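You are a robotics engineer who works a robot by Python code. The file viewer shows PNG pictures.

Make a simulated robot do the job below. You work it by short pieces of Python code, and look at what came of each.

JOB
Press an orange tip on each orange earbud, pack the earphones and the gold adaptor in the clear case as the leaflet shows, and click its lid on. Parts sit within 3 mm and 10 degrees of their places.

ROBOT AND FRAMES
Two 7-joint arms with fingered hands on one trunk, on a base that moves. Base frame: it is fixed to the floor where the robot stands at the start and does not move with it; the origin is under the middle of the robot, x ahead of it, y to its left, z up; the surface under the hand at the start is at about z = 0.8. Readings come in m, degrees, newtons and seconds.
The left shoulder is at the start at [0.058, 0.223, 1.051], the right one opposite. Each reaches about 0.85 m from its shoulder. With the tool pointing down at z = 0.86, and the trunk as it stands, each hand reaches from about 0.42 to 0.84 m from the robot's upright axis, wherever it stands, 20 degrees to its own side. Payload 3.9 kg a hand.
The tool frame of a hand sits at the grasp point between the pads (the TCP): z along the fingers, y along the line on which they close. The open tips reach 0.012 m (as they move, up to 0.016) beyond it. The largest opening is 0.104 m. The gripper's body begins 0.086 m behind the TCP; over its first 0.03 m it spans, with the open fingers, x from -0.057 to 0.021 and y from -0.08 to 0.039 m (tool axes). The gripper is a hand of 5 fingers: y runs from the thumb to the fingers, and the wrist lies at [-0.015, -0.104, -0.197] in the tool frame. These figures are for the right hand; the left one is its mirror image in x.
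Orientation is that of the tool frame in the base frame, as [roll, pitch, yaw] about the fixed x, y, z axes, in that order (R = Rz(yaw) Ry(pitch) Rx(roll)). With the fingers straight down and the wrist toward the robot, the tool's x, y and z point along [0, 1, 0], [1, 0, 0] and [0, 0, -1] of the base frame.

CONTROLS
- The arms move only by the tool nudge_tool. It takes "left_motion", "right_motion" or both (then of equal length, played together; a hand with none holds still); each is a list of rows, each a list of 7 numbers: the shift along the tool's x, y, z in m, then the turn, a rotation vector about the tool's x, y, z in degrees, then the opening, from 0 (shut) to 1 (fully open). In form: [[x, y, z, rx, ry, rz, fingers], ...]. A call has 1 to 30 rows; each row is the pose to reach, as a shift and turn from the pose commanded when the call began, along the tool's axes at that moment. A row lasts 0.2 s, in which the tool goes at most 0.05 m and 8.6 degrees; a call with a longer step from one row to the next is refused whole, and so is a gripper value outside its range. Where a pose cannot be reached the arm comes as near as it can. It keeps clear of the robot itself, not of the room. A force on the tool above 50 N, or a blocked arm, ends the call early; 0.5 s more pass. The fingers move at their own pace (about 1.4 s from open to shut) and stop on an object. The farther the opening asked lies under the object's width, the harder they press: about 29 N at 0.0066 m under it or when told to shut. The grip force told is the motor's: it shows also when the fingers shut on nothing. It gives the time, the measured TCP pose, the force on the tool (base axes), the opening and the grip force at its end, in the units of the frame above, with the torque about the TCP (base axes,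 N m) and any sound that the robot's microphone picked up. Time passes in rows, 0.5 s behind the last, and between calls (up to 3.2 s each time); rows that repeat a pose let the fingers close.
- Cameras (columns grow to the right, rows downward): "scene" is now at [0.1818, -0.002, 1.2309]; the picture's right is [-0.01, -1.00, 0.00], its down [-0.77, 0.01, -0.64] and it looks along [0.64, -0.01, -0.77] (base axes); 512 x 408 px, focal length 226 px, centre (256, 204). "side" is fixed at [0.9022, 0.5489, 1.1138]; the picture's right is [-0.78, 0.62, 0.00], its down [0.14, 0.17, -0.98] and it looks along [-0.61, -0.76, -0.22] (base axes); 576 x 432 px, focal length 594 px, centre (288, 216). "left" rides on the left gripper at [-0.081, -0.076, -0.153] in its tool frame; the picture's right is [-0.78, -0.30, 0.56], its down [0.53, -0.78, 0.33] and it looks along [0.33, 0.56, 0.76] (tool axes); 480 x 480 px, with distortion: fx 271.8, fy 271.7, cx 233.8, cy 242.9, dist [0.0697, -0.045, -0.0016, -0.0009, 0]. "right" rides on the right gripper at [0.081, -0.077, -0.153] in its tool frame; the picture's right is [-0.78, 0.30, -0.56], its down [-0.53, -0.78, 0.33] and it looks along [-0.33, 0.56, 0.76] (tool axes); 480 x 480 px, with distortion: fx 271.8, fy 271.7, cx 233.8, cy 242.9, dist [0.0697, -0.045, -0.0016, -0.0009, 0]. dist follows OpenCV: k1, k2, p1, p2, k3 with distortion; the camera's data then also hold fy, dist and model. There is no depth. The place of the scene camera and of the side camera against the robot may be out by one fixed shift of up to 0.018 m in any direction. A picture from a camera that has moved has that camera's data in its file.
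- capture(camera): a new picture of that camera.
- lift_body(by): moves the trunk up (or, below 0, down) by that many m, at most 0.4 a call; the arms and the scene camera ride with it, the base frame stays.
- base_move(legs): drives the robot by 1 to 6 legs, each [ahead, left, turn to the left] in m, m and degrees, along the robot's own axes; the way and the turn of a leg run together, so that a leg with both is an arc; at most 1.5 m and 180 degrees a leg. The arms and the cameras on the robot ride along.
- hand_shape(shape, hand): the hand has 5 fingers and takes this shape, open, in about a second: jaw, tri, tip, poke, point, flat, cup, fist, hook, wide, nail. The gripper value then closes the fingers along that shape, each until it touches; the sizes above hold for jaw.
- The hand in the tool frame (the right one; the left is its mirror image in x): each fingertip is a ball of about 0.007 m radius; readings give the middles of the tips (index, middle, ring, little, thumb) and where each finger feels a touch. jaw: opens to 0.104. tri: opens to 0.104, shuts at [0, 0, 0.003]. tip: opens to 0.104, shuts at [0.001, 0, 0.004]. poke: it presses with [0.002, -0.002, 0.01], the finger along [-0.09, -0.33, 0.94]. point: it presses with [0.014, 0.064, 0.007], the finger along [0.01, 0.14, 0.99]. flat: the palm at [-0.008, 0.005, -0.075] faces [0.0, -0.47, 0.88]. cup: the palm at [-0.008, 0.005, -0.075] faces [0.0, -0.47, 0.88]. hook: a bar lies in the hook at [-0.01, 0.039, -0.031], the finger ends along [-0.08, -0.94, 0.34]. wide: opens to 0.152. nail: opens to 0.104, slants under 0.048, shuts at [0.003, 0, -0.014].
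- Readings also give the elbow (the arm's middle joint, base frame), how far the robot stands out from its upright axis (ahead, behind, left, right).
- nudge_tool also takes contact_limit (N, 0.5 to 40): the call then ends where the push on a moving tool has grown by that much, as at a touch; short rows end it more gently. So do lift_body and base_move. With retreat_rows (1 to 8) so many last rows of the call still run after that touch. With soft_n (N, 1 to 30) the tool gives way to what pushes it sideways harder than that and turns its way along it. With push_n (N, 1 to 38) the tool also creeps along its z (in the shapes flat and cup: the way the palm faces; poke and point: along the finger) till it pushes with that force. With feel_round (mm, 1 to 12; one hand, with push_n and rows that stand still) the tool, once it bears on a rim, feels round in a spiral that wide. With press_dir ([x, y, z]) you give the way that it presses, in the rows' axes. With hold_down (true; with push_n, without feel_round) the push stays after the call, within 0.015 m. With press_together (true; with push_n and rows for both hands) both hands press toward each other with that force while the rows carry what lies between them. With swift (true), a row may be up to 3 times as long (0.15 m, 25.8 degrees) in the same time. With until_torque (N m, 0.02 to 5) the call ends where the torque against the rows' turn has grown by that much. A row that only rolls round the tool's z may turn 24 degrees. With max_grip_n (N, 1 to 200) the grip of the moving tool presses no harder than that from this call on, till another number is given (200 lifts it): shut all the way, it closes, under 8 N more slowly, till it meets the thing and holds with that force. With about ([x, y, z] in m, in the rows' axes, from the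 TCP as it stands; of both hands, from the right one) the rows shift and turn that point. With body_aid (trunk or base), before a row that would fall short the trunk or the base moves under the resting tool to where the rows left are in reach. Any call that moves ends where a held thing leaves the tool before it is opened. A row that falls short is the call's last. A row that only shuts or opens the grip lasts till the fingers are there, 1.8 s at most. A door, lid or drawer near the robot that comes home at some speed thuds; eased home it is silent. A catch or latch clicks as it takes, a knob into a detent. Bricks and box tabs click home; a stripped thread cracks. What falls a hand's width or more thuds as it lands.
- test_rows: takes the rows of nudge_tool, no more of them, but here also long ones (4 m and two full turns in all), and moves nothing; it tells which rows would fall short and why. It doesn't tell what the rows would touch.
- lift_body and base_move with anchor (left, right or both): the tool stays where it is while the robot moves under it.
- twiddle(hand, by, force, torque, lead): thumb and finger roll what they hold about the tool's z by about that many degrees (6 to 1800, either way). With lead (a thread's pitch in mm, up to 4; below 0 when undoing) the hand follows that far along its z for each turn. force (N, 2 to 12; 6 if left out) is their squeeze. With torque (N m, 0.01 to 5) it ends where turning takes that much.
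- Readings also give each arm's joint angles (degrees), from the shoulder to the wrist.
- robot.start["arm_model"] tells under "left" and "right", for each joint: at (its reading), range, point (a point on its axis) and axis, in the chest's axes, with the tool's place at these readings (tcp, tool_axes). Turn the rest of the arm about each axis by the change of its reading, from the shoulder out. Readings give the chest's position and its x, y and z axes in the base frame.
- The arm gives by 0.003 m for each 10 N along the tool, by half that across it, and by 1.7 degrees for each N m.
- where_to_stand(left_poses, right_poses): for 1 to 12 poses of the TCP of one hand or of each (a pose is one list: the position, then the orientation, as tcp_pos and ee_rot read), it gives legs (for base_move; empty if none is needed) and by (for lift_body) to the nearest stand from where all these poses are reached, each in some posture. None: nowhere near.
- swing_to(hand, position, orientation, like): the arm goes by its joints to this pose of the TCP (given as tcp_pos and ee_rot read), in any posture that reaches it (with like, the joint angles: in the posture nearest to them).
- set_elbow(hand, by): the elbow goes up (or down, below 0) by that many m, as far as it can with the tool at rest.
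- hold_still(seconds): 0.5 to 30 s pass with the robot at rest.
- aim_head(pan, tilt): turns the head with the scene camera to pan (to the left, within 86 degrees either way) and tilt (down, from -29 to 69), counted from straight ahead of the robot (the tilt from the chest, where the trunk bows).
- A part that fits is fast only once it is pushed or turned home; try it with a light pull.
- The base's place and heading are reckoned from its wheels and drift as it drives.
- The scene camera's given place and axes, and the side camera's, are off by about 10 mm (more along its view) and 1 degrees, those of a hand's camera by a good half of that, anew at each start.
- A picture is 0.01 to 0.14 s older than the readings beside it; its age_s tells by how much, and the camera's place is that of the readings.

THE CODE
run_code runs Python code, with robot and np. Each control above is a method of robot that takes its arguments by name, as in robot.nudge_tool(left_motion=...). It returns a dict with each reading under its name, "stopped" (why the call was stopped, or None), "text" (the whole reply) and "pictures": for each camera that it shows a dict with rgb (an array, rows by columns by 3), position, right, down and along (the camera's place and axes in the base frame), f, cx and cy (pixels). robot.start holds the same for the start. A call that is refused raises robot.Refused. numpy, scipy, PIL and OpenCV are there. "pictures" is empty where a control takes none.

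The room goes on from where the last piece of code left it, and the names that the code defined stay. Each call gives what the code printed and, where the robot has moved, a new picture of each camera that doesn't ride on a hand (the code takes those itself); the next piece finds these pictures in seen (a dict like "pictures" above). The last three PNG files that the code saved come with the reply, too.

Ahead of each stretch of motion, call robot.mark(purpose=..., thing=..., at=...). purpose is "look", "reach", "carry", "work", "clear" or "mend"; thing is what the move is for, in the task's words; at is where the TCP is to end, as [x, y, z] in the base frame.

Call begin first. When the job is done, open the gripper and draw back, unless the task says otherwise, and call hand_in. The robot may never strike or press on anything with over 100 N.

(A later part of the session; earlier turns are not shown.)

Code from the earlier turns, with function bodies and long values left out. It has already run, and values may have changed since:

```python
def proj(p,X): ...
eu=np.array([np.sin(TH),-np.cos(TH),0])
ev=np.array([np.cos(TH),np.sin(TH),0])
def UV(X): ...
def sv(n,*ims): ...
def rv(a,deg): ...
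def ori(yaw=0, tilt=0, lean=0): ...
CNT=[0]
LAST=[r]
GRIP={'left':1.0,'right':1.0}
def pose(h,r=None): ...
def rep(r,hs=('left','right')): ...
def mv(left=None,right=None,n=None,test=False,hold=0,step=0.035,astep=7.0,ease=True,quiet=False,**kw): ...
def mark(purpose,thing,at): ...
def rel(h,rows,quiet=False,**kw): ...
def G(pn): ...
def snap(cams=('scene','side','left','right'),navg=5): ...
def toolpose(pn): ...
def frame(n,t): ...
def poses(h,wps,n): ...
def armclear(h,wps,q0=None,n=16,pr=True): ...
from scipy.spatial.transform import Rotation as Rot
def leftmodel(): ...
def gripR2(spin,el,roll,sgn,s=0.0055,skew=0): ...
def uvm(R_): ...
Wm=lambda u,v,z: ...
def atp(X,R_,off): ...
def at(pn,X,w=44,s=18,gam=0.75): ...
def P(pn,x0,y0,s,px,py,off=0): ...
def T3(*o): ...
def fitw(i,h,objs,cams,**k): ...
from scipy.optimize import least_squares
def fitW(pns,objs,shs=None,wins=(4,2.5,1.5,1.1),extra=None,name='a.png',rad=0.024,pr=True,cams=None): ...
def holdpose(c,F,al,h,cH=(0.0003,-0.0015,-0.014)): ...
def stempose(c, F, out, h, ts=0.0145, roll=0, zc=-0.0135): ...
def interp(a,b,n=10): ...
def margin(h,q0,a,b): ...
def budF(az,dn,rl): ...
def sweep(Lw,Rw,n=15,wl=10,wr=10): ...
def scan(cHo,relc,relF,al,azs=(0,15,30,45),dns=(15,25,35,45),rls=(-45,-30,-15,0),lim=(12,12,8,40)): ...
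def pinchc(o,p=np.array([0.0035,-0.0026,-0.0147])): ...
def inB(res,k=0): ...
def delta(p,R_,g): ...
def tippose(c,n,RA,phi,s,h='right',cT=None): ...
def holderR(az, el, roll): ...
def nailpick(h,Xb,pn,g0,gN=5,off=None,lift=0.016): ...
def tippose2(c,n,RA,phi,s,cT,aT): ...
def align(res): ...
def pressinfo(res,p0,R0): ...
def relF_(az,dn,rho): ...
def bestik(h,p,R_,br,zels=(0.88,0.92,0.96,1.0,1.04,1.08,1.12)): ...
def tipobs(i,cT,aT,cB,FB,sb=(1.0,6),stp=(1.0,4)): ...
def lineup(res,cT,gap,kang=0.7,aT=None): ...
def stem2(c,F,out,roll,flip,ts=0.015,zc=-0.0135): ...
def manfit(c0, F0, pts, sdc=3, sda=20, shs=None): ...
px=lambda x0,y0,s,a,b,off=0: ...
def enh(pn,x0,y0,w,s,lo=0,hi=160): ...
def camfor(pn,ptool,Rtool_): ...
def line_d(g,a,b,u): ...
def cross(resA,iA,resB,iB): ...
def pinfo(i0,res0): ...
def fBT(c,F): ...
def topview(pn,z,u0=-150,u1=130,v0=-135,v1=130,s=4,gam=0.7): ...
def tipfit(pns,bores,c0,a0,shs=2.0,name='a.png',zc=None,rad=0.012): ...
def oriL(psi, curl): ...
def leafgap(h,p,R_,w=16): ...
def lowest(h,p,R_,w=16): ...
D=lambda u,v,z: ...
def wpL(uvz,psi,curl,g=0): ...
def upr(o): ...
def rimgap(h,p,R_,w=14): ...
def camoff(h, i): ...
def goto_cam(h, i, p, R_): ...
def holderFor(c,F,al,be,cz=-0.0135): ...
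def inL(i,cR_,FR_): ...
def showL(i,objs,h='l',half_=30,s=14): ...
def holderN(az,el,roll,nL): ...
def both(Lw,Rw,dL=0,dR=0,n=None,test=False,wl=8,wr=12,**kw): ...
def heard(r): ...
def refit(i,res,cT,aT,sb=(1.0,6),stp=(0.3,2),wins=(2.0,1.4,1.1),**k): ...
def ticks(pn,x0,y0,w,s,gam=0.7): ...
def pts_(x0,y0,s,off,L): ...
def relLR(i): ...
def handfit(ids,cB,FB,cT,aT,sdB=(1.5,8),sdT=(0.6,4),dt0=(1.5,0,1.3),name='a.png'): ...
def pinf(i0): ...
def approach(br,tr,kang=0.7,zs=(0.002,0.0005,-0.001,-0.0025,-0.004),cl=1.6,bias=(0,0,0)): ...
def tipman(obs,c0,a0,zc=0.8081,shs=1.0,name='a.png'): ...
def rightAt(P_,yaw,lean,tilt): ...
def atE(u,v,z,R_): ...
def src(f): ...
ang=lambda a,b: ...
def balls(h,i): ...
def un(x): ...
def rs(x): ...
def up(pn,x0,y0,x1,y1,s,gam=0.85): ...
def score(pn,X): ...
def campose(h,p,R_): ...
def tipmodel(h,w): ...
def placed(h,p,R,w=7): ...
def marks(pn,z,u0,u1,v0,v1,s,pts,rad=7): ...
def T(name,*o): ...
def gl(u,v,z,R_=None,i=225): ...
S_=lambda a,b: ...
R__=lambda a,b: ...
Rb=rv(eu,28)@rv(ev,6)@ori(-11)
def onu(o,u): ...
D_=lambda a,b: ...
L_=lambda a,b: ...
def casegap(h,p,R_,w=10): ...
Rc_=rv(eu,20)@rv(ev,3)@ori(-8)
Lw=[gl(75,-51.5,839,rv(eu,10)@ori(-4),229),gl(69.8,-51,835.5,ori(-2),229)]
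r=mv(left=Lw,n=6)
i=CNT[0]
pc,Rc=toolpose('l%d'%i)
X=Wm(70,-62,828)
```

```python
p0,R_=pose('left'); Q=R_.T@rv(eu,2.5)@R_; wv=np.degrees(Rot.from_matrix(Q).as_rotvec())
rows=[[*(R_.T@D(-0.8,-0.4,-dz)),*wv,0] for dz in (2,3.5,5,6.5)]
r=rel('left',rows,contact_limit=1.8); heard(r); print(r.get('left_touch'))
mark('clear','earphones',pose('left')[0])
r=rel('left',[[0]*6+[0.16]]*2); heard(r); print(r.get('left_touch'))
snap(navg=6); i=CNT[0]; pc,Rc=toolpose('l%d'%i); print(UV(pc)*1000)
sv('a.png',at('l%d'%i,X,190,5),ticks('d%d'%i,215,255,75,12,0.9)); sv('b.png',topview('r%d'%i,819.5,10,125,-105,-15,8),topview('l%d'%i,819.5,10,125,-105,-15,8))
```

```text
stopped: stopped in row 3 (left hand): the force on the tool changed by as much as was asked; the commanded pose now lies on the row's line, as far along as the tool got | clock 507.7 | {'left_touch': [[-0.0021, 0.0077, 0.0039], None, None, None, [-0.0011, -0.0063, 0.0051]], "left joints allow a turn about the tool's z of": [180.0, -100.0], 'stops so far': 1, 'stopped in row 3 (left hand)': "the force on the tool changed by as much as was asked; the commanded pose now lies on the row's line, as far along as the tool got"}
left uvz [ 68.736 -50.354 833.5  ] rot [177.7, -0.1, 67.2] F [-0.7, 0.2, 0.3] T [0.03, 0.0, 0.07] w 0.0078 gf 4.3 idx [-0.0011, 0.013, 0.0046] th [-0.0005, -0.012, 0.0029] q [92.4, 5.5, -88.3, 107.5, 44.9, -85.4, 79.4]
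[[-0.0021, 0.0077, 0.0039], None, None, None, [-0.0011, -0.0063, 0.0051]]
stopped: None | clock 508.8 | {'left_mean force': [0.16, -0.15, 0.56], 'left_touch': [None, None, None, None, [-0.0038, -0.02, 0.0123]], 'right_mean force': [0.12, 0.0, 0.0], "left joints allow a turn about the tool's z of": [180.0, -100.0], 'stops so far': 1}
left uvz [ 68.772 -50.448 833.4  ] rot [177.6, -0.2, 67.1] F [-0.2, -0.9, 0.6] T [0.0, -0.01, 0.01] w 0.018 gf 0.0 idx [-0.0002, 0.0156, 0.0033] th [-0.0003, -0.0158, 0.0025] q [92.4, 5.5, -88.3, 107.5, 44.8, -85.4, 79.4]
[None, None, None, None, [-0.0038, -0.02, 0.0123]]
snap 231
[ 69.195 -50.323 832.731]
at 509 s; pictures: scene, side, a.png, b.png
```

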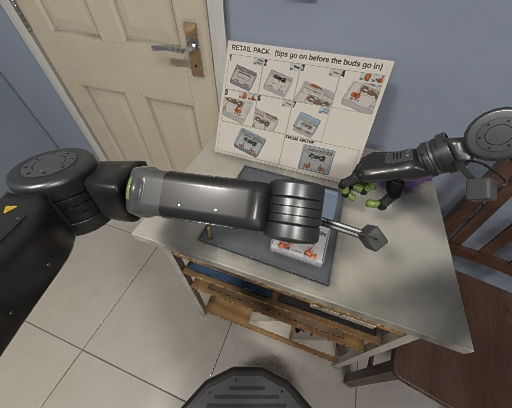

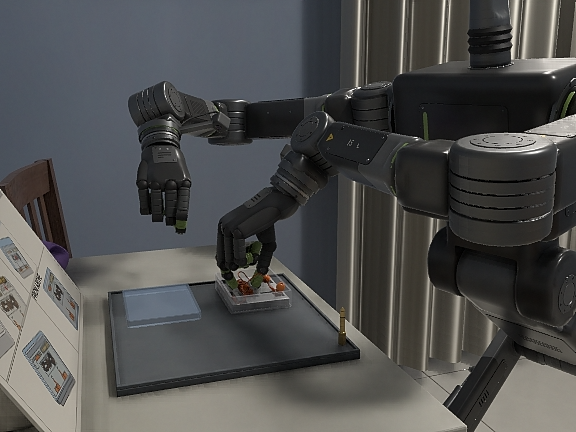

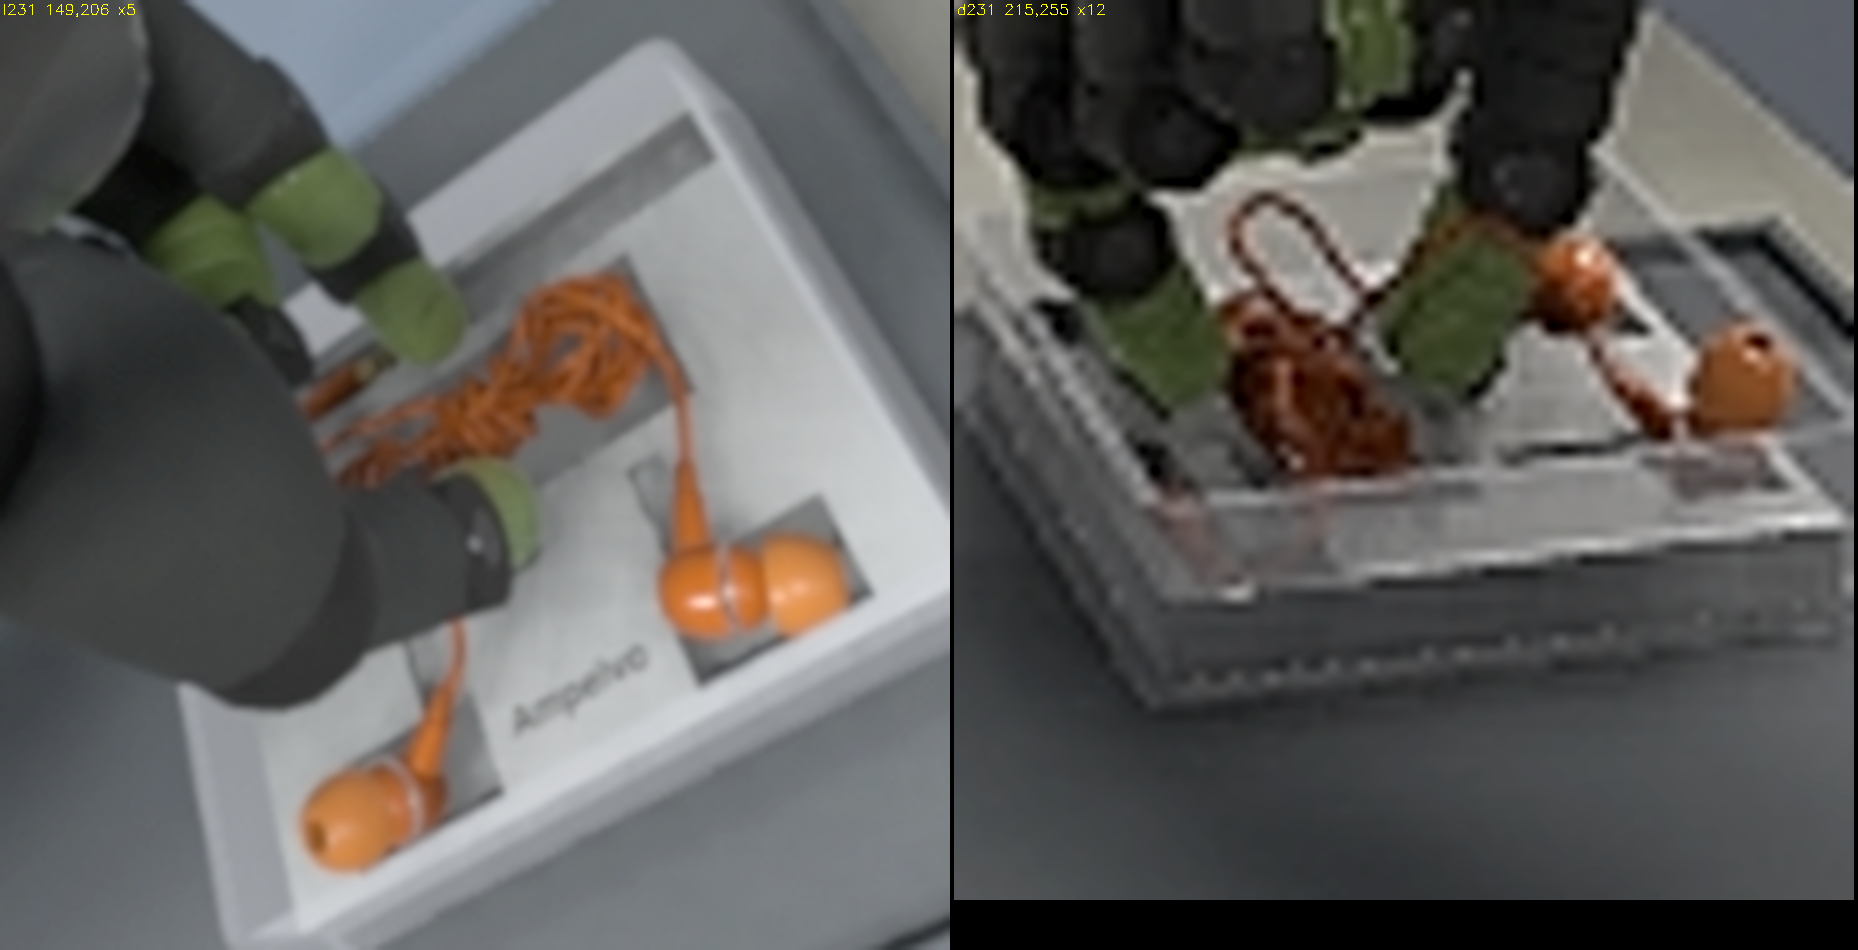

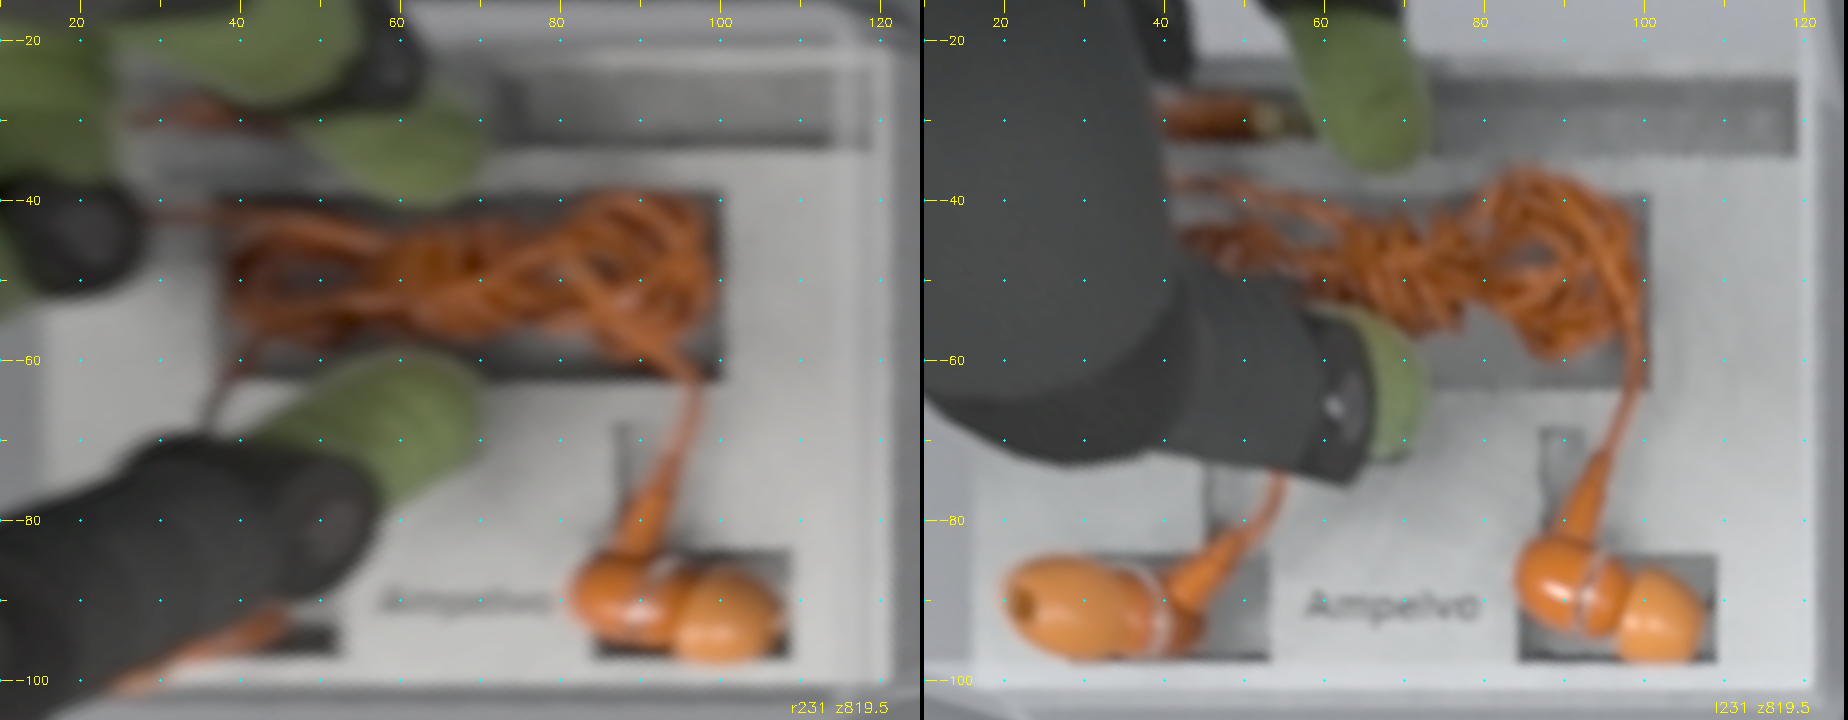

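```python
p0,R_=pose('left')
r=mv(left=[(p0+D(1,0.5,12),R_,0.15),(p0+D(0,2,40),ori(-2),0.1)],n=6); heard(r); print(r.get('left_touch'))
snap(navg=8); i=CNT[0]; pc,Rc=toolpose('l%d'%i); print(UV(pc)*1000)
sv('a.png',at('l%d'%i,X,170,5.5),ticks('d%d'%i,215,255,75,12,0.9)); sv('b.png',topview('r%d'%i,819.5,10,125,-105,-15,8),topview('l%d'%i,819.5,10,125,-105,-15,8))
```

```text
stopped: None | clock 511.5 | {"left joints allow a turn about the tool's z of": [170.0, -90.0], 'stops so far': 1}
left uvz [ 69.599 -48.959 872.7  ] rot [179.8, 0.0, 67.1] F [-0.4, 0.4, 0.2] T [0.0, -0.02, -0.03] w 0.0102 gf 0.0 idx [-0.0005, 0.0126, 0.0044] th [0.0005, -0.0134, 0.003] q [95.7, 4.5, -83.2, 105.5, 51.8, -88.4, 76.0]
None
snap 232
[ 70.141 -49.46  873.098]
at 511 s; pictures: scene, side, a.png, b.png
```

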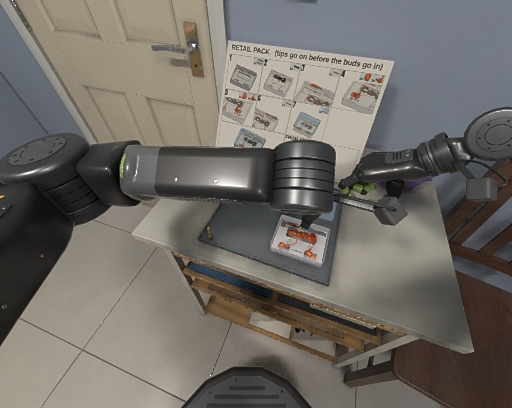

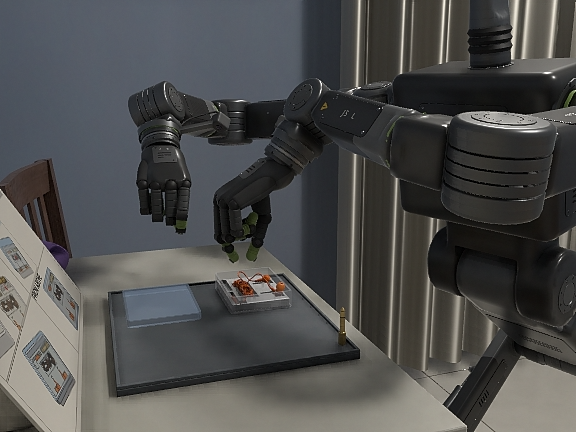

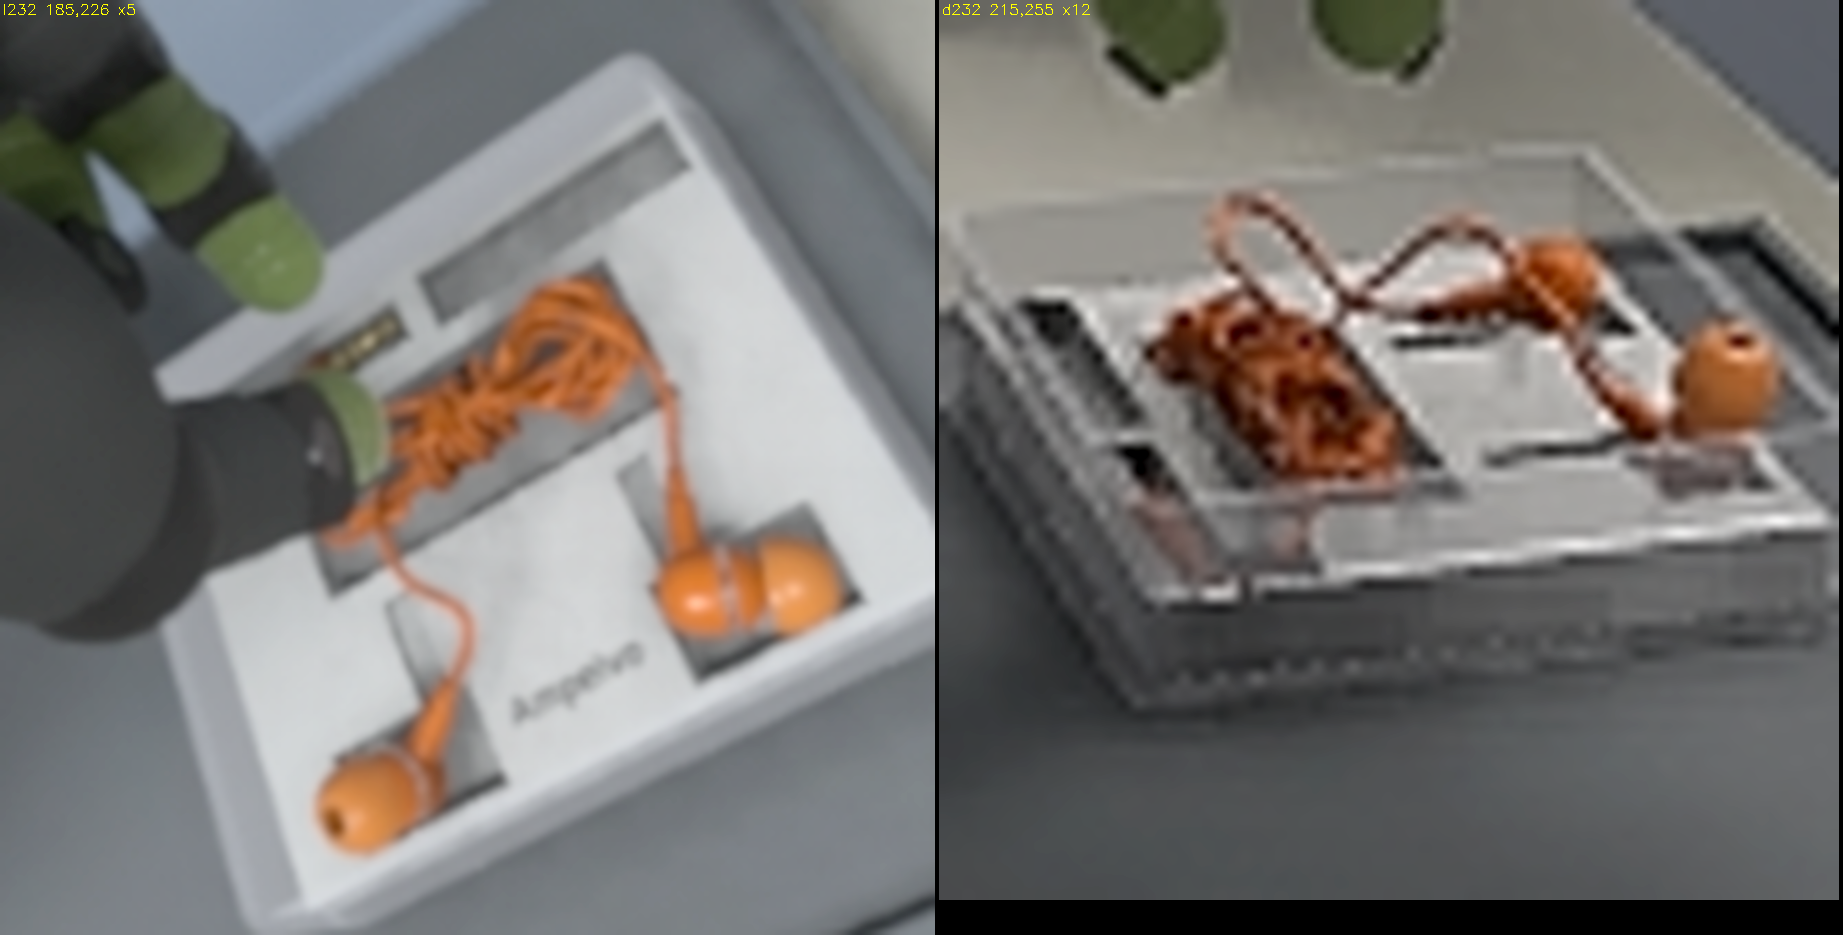

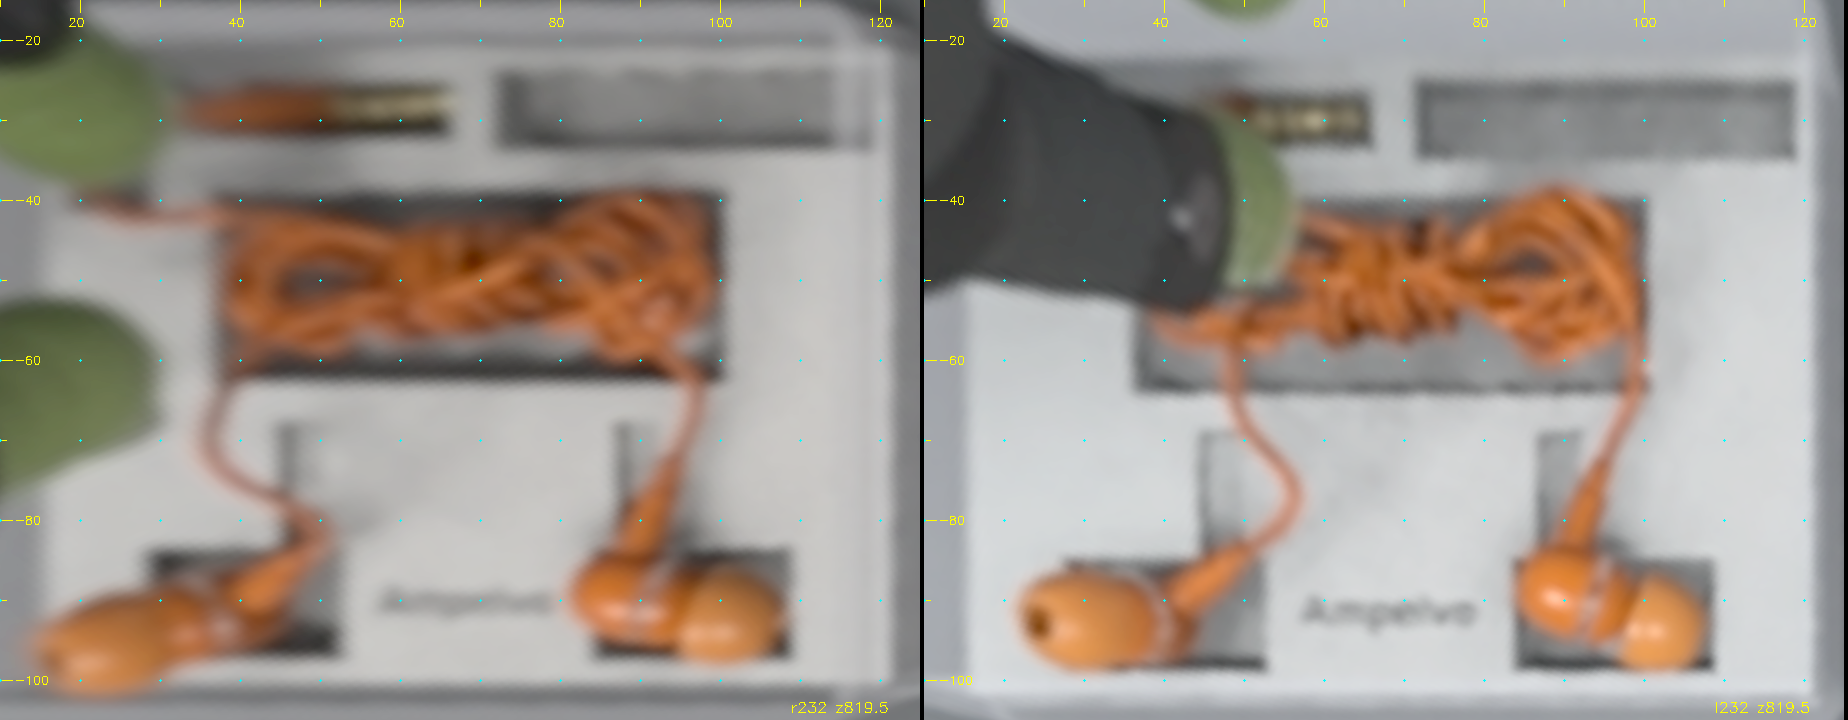

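```python
L_=lambda a,b:P('l232',185,226,5.5,a,b); D_=lambda a,b:P('d232',215,255,12,a,b,939)
def TV(pn,u,v,z=819.5): return (G(pn),proj(G(pn),Wm(u,v,z))[0])
pc=Wm(0,0,0)
rh=T3(TV('r232',87.3,-89.5),TV('l232',89.5,-89.2),D_(1555,283))
rt_=T3(TV('r232',101,-92.2),TV('l232',101.8,-93))
rs_=T3(TV('r232',93.5,-71.5),TV('l232',95,-72),D_(1405,312))
lh=T3(TV('r232',40.3,-91.5),TV('l232',39,-93))
lb_=T3(TV('r232',17.3,-97),TV('l232',24.3,-93),D_(1742,340))
ls=T3(TV('r232',50,-83),TV('l232',52,-83.5),D_(1592,375))
print('cord L top'); T3(TV('r232',36,-70),TV('l232',49,-67),D_(1455,222))
print('cord R top'); T3(TV('r232',84,-52),TV('l232',92.5,-43),D_(1240,200))
oo=fitW(['l232','r232'],[(fBT,rh,frame(rt_-rh,rs_-rh),1.5,8)],shs=[0.8,0.5],rad=0.022,name='a.png'); cRb,FRb=oo[0]
oo=fitW(['l232','r232','d232'],[(fBT,lh,frame(lb_-lh,ls-lh),1.5,8)],shs=[0.8,0.5,1.5],rad=0.022,name='b.png'); cLb,FLb=oo[0]
```

```text
[ 90.9 -89.8 824.6] [[-1.1, -0.9], [-0.4, -0.8], [-0.3, 0.2]]
[101.4 -92.6 819.5] [[-0.8, 0.1], [-0.7, -0.3]]
[ 95.3 -72.  821.6] [[-0.9, -0.2], [-0.7, -0.6], [-0.0, 0.1]]
[ 37.1 -92.1 816. ] [[-0.2, 0.0], [-0.2, -0.1]]
[ 33.8 -95.7 835.5] [[-1.3, -1.6], [-0.2, -1.1], [-0.5, 0.4]]
[ 54.9 -83.9 825.4] [[-1.4, -1.5], [-0.3, -1.5], [-0.3, 0.4]]
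cord L top
[ 60.3 -71.1 843.8] [[-2.6, -1.3], [-2.0, -5.2], [1.2, 0.6]]
cord R top
[ 97.5 -52.1 837.9] [[1.0, 0.2], [0.7, 0.7], [0.0, -0.1]]
  fit [ 90.2 -89.  822.4] [[0.91, -0.29, -0.28], [0.27, 0.96, -0.12]]
  shifts [-0.6 -0.3 -0.3  0. ]
  fit [ 36.9 -91.9 817.3] [[-0.22, -0.21, 0.95], [0.83, 0.48, 0.29]]
  shifts [-0.6  0.  -0.2  0.2 -0.4  1.7]
at 511 s; pictures: a.png, b.png
```

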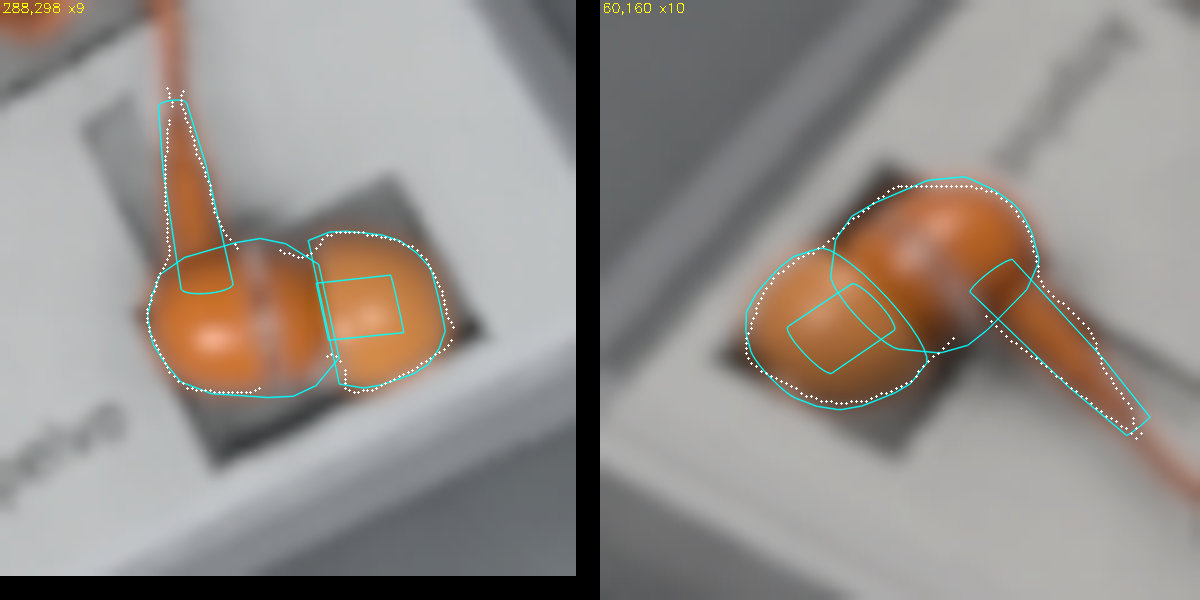

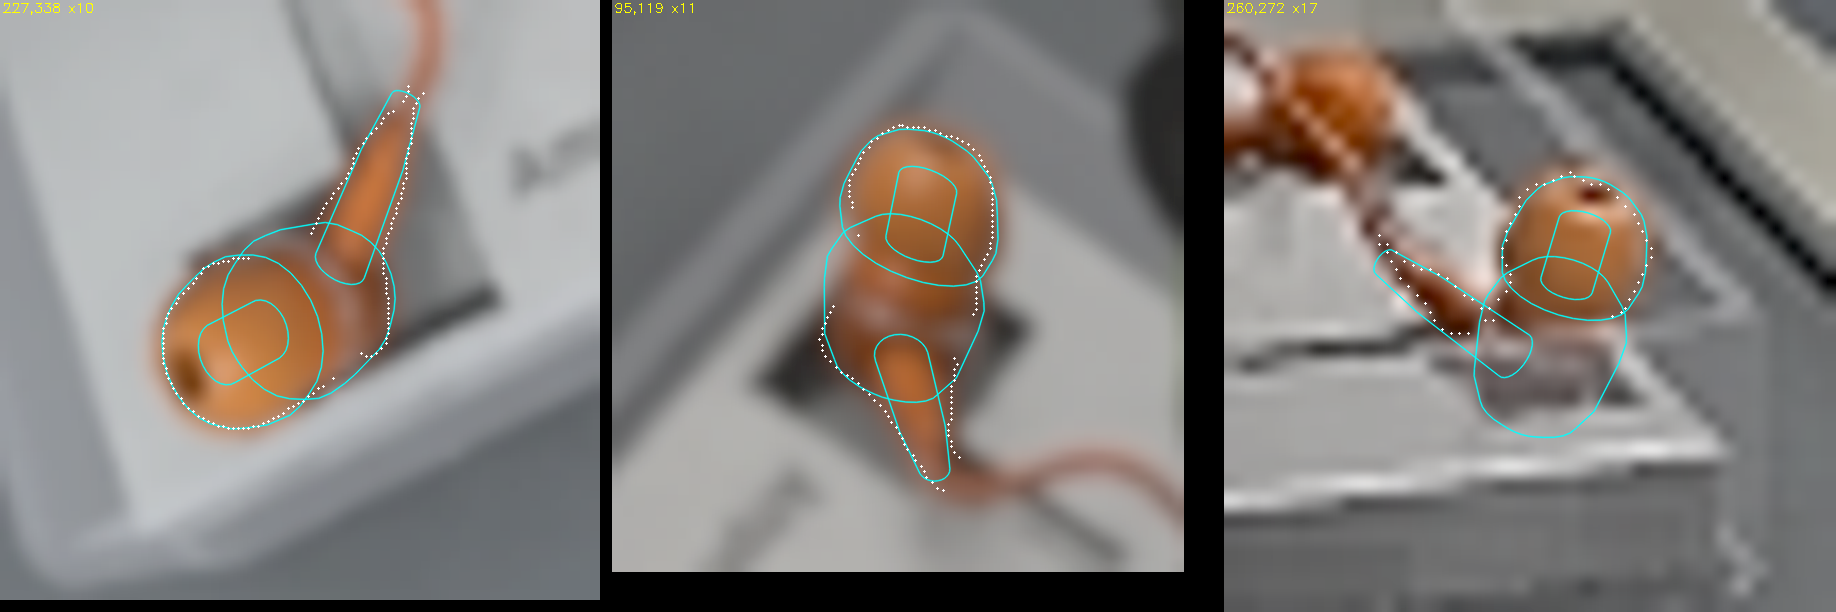

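```python
from scipy.interpolate import splprep, splev
def dense(q,n=200):
    q=np.array(q,float); tck,u=splprep(q.T,s=0,k=min(3,len(q)-1)); return np.array(splev(np.linspace(0,1,n),tck)).T
def cordfit(curves,X0,fix0=True):
    cs=[(g,dense(q)) for g,q in curves]; n=len(X0)
    def rs(x):
        X=X0+x.reshape(-1,3)/1000; r_=[]
        for g,c in cs:
            q=proj(g,X); d=np.linalg.norm(q[:,None]-c[None],axis=2).min(1); r_.append(d/0.6)
        L=np.linalg.norm(np.diff(X,axis=0),axis=1)*1000; r_+=[(L-L.mean())/0.5,(np.diff(X,2,axis=0)*1000).ravel()/2.5,x[:3]/1.0,x[-3:]/2.0]
        return np.concatenate(r_)
    z=least_squares(rs,np.zeros(3*n),loss='soft_l1'); X=X0+z.x.reshape(-1,3)/1000; print('cost',round(z.cost,1),'len',np.linalg.norm(np.diff(X,axis=0),axis=1).sum()*1000); print((UV(X)*1000).round(1)); return X
cl=[TV('l232',u,v)[1] for u,v in [(50,-84.5),(52.5,-83.3),(55.5,-80),(56.7,-76.5),(54.5,-73),(50.5,-68.5),(48.5,-63),(48.5,-58),(52,-54),(60,-52)]]
cr=[TV('r232',u,v)[1] for u,v in [(48.5,-84.5),(50.5,-81.5),(47,-79),(41,-76),(37,-73),(36,-69),(37.5,-64),(41,-58),(50,-54),(60,-52)]]
cd=[D_(a,b)[1] for a,b in [(1605,395),(1575,340),(1545,300),(1510,255),(1470,222),(1440,225),(1400,255),(1360,295),(1335,320),(1290,350)]]
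X0=dense([Wm(52.3,-83,823),Wm(58,-79,829),Wm(58,-73,838),Wm(54,-66,840),Wm(52,-58,832),Wm(60,-52,825)],11)
XC=cordfit([(G('l232'),cl),(G('r232'),cr),(G('d232'),cd)],X0)
```

```text
cost 32.2 len 54.6809487041545
[[ 53.2 -84.5 823.8]
 [ 57.4 -83.6 827.5]
 [ 61.1 -81.9 831.2]
 [ 61.7 -78.2 835.3]
 [ 60.4 -75.3 839.7]
 [ 60.1 -71.6 843.7]
 [ 60.6 -66.3 844.2]
 [ 60.5 -62.1 841. ]
 [ 61.1 -58.3 837.1]
 [ 62.1 -55.3 832.7]
 [ 62.6 -53.5 827.6]]
at 511 s; pictures: none, as the robot has not moved
```

```python
R0y=ori(0)
Lw=[gl(76,-74,858,R0y,232)[:2]+(0.1,),gl(75,-80,842,R0y,232)[:2]+(0.1,),gl(62,-80,842,R0y,232)[:2]+(0.1,),gl(50,-80,840.5,R0y,232)[:2]+(0.1,)]
print([casegap('left',p,R_,11) for p,R_ in poses('left',Lw,8)])
mark('work','left earbud',Lw[-1][0])
r=mv(left=Lw[:2],n=5); heard(r)
r=mv(left=Lw[2:],n=5,contact_limit=2.5); heard(r); print(r.get('left_touch'))
def look(z=819.5):
    snap(navg=6); i=CNT[0]; pc,Rc=toolpose('l%d'%i); print('cam TCP',UV(pc)*1000)
    sv('a.png',at('l%d'%i,Wm(66,-64,825),190,5),ticks('d%d'%i,215,255,75,12,0.9)); sv('b.png',topview('r%d'%i,z,10,125,-105,-15,8),topview('l%d'%i,z,10,125,-105,-15,8)); return i
i=look()
```

```text
[(31.4, 38.8, 'index'), (31.0, 34.4, 'thumb'), (21.7, 29.3, 'thumb'), (11.8, 21.1, 'thumb'), (2.2, 11.2, 'thumb'), (2.2, 11.1, 'thumb'), (1.9, 10.4, 'thumb'), (1.5, 9.6, 'thumb')]
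stopped: None | clock 513.0 | {"left joints allow a turn about the tool's z of": [200.0, -100.0], 'stops so far': 1}
left uvz [ 73.699 -78.198 840.9  ] rot [179.9, 0.0, 69.2] F [0.3, 0.2, -0.2] T [-0.01, -0.04, 0.0] w 0.0118 gf 0.1 idx [-0.0005, 0.0126, 0.0044] th [0.0005, -0.0134, 0.003] q [93.1, 4.4, -86.9, 111.1, 48.1, -91.1, 83.7]
stopped: None | clock 514.4 | {"left joints allow a turn about the tool's z of": [220.0, -110.0], 'stops so far': 1}
left uvz [ 48.387 -79.958 841.4  ] rot [179.9, -0.1, 69.3] F [-1.0, -0.3, 0.4] T [0.02, -0.01, -0.04] w 0.0116 gf 0.0 idx [-0.0005, 0.0126, 0.0044] th [0.0005, -0.0134, 0.003] q [92.7, 8.9, -86.5, 114.0, 48.0, -90.3, 82.3]
None
snap 233
cam TCP [ 49.366 -80.507 841.91 ]
at 515 s; pictures: scene, side, a.png, b.png
```

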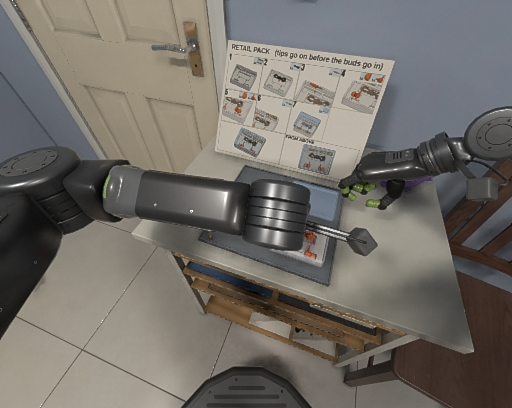

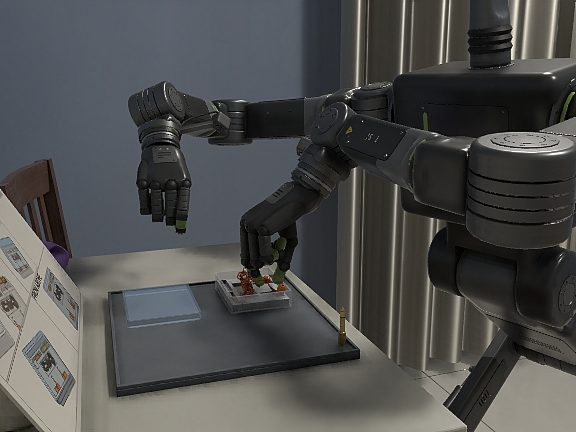

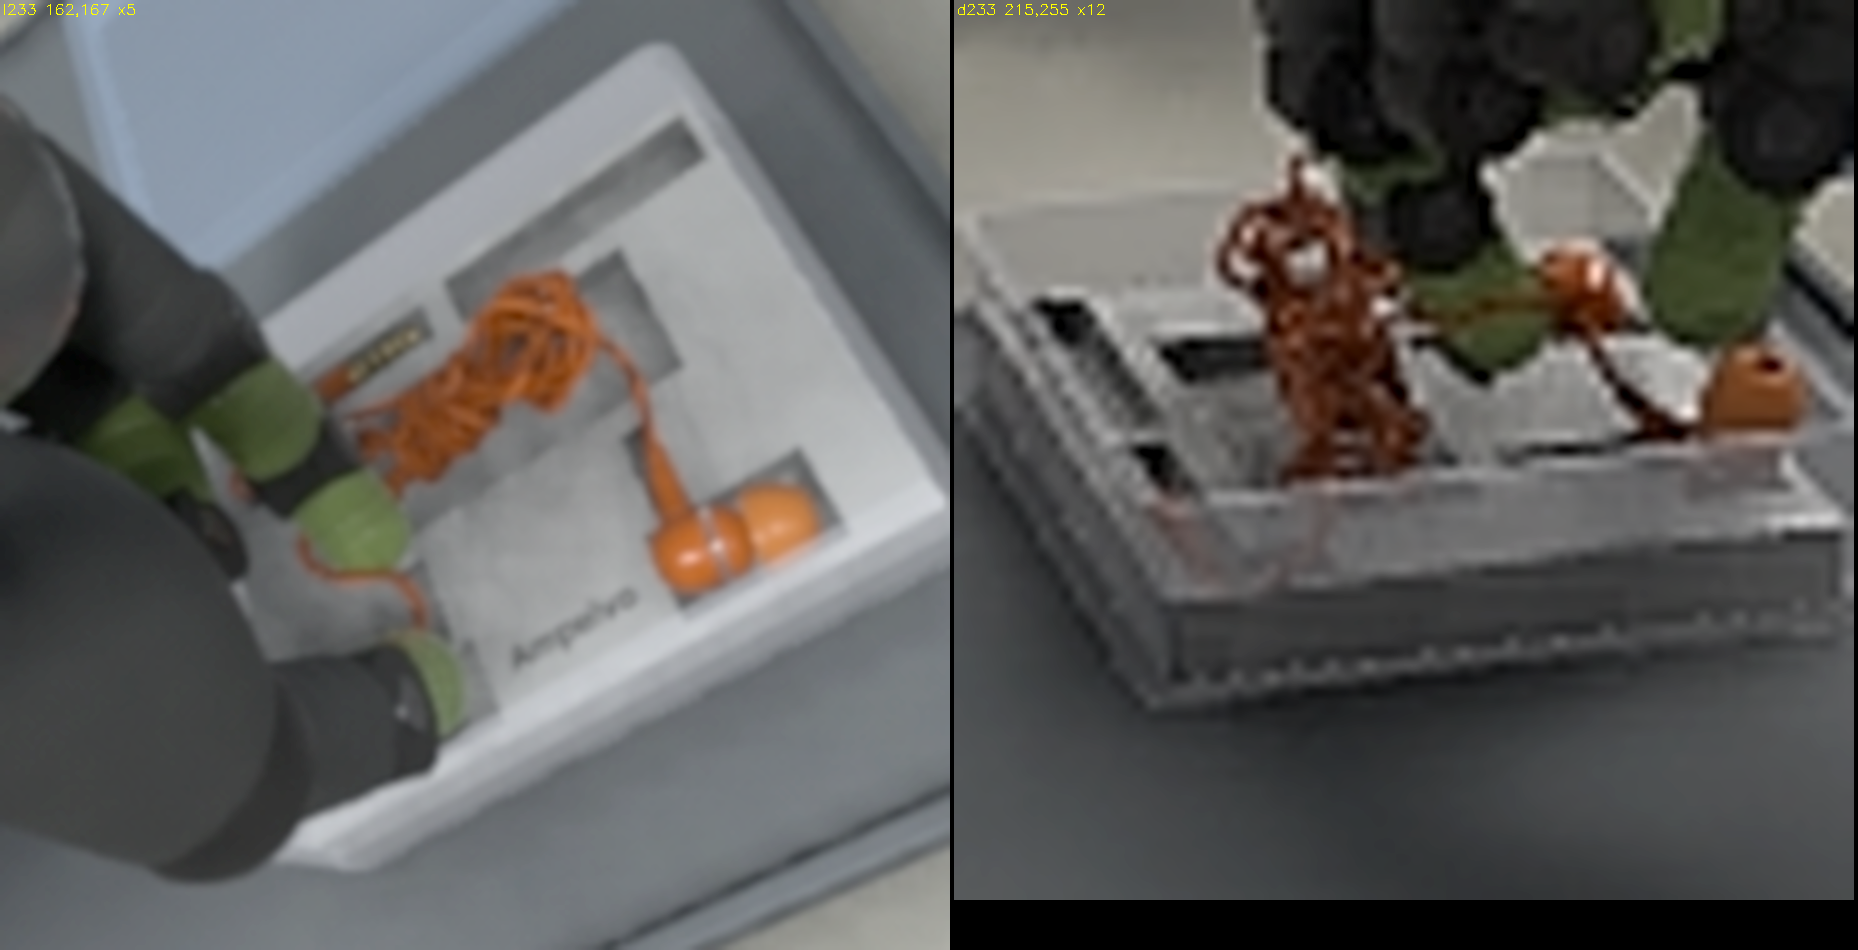

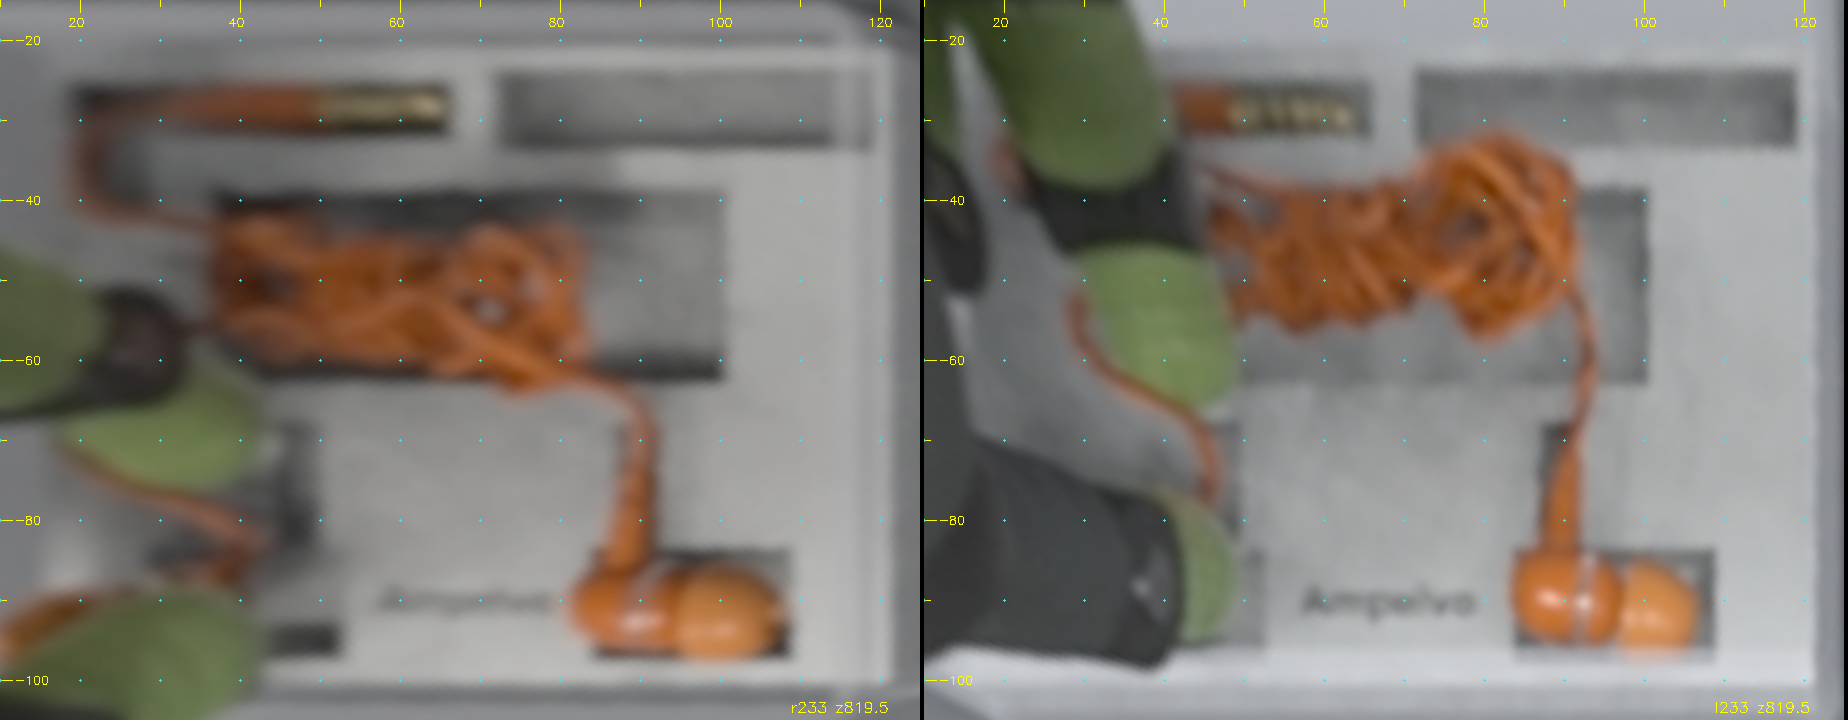

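```python
mark('reach','earphones',Wm(88,-50,836))
r=robot.hand_shape(shape='poke',hand='right'); LAST[0]=r; GRIP['right']=1.0; rep(r,['right']); print(r['right_fingertips'],r['right_grip_width'])
snap(navg=5); i=CNT[0]
pR,RR=toolpose('r%d'%i)
sv('a.png',at('d%d'%i,pR+D(20,0,45),150,6),at('s%d'%i,pR+D(20,0,35),100,9)); sv('b.png',up('r%d'%i,100,120,480,480,2.5),ticks('d%d'%i,215,255,75,12,0.9))
```

```text
stopped: None | clock 516.1 | {'stops so far': 1}
right uvz [161.375  28.694 882.8  ] rot [174.8, -0.1, 156.8] F [-0.1, 0.3, -0.4] T [0.01, -0.01, 0.01] w 0.0 gf 0.2 idx [0.0021, 0.0043, 0.004] th [0.0107, -0.0003, -0.0378] q [85.3, 68.0, -69.1, 106.4, 108.9, -62.5, -33.3]
[[0.0021, 0.0043, 0.004], [-0.0077, -0.0032, -0.0422], [-0.0254, -0.0076, -0.0503], [-0.0388, -0.0083, -0.057], [0.0107, -0.0003, -0.0378]] 0.0
snap 234
at 516 s; pictures: scene, side, a.png, b.png
```

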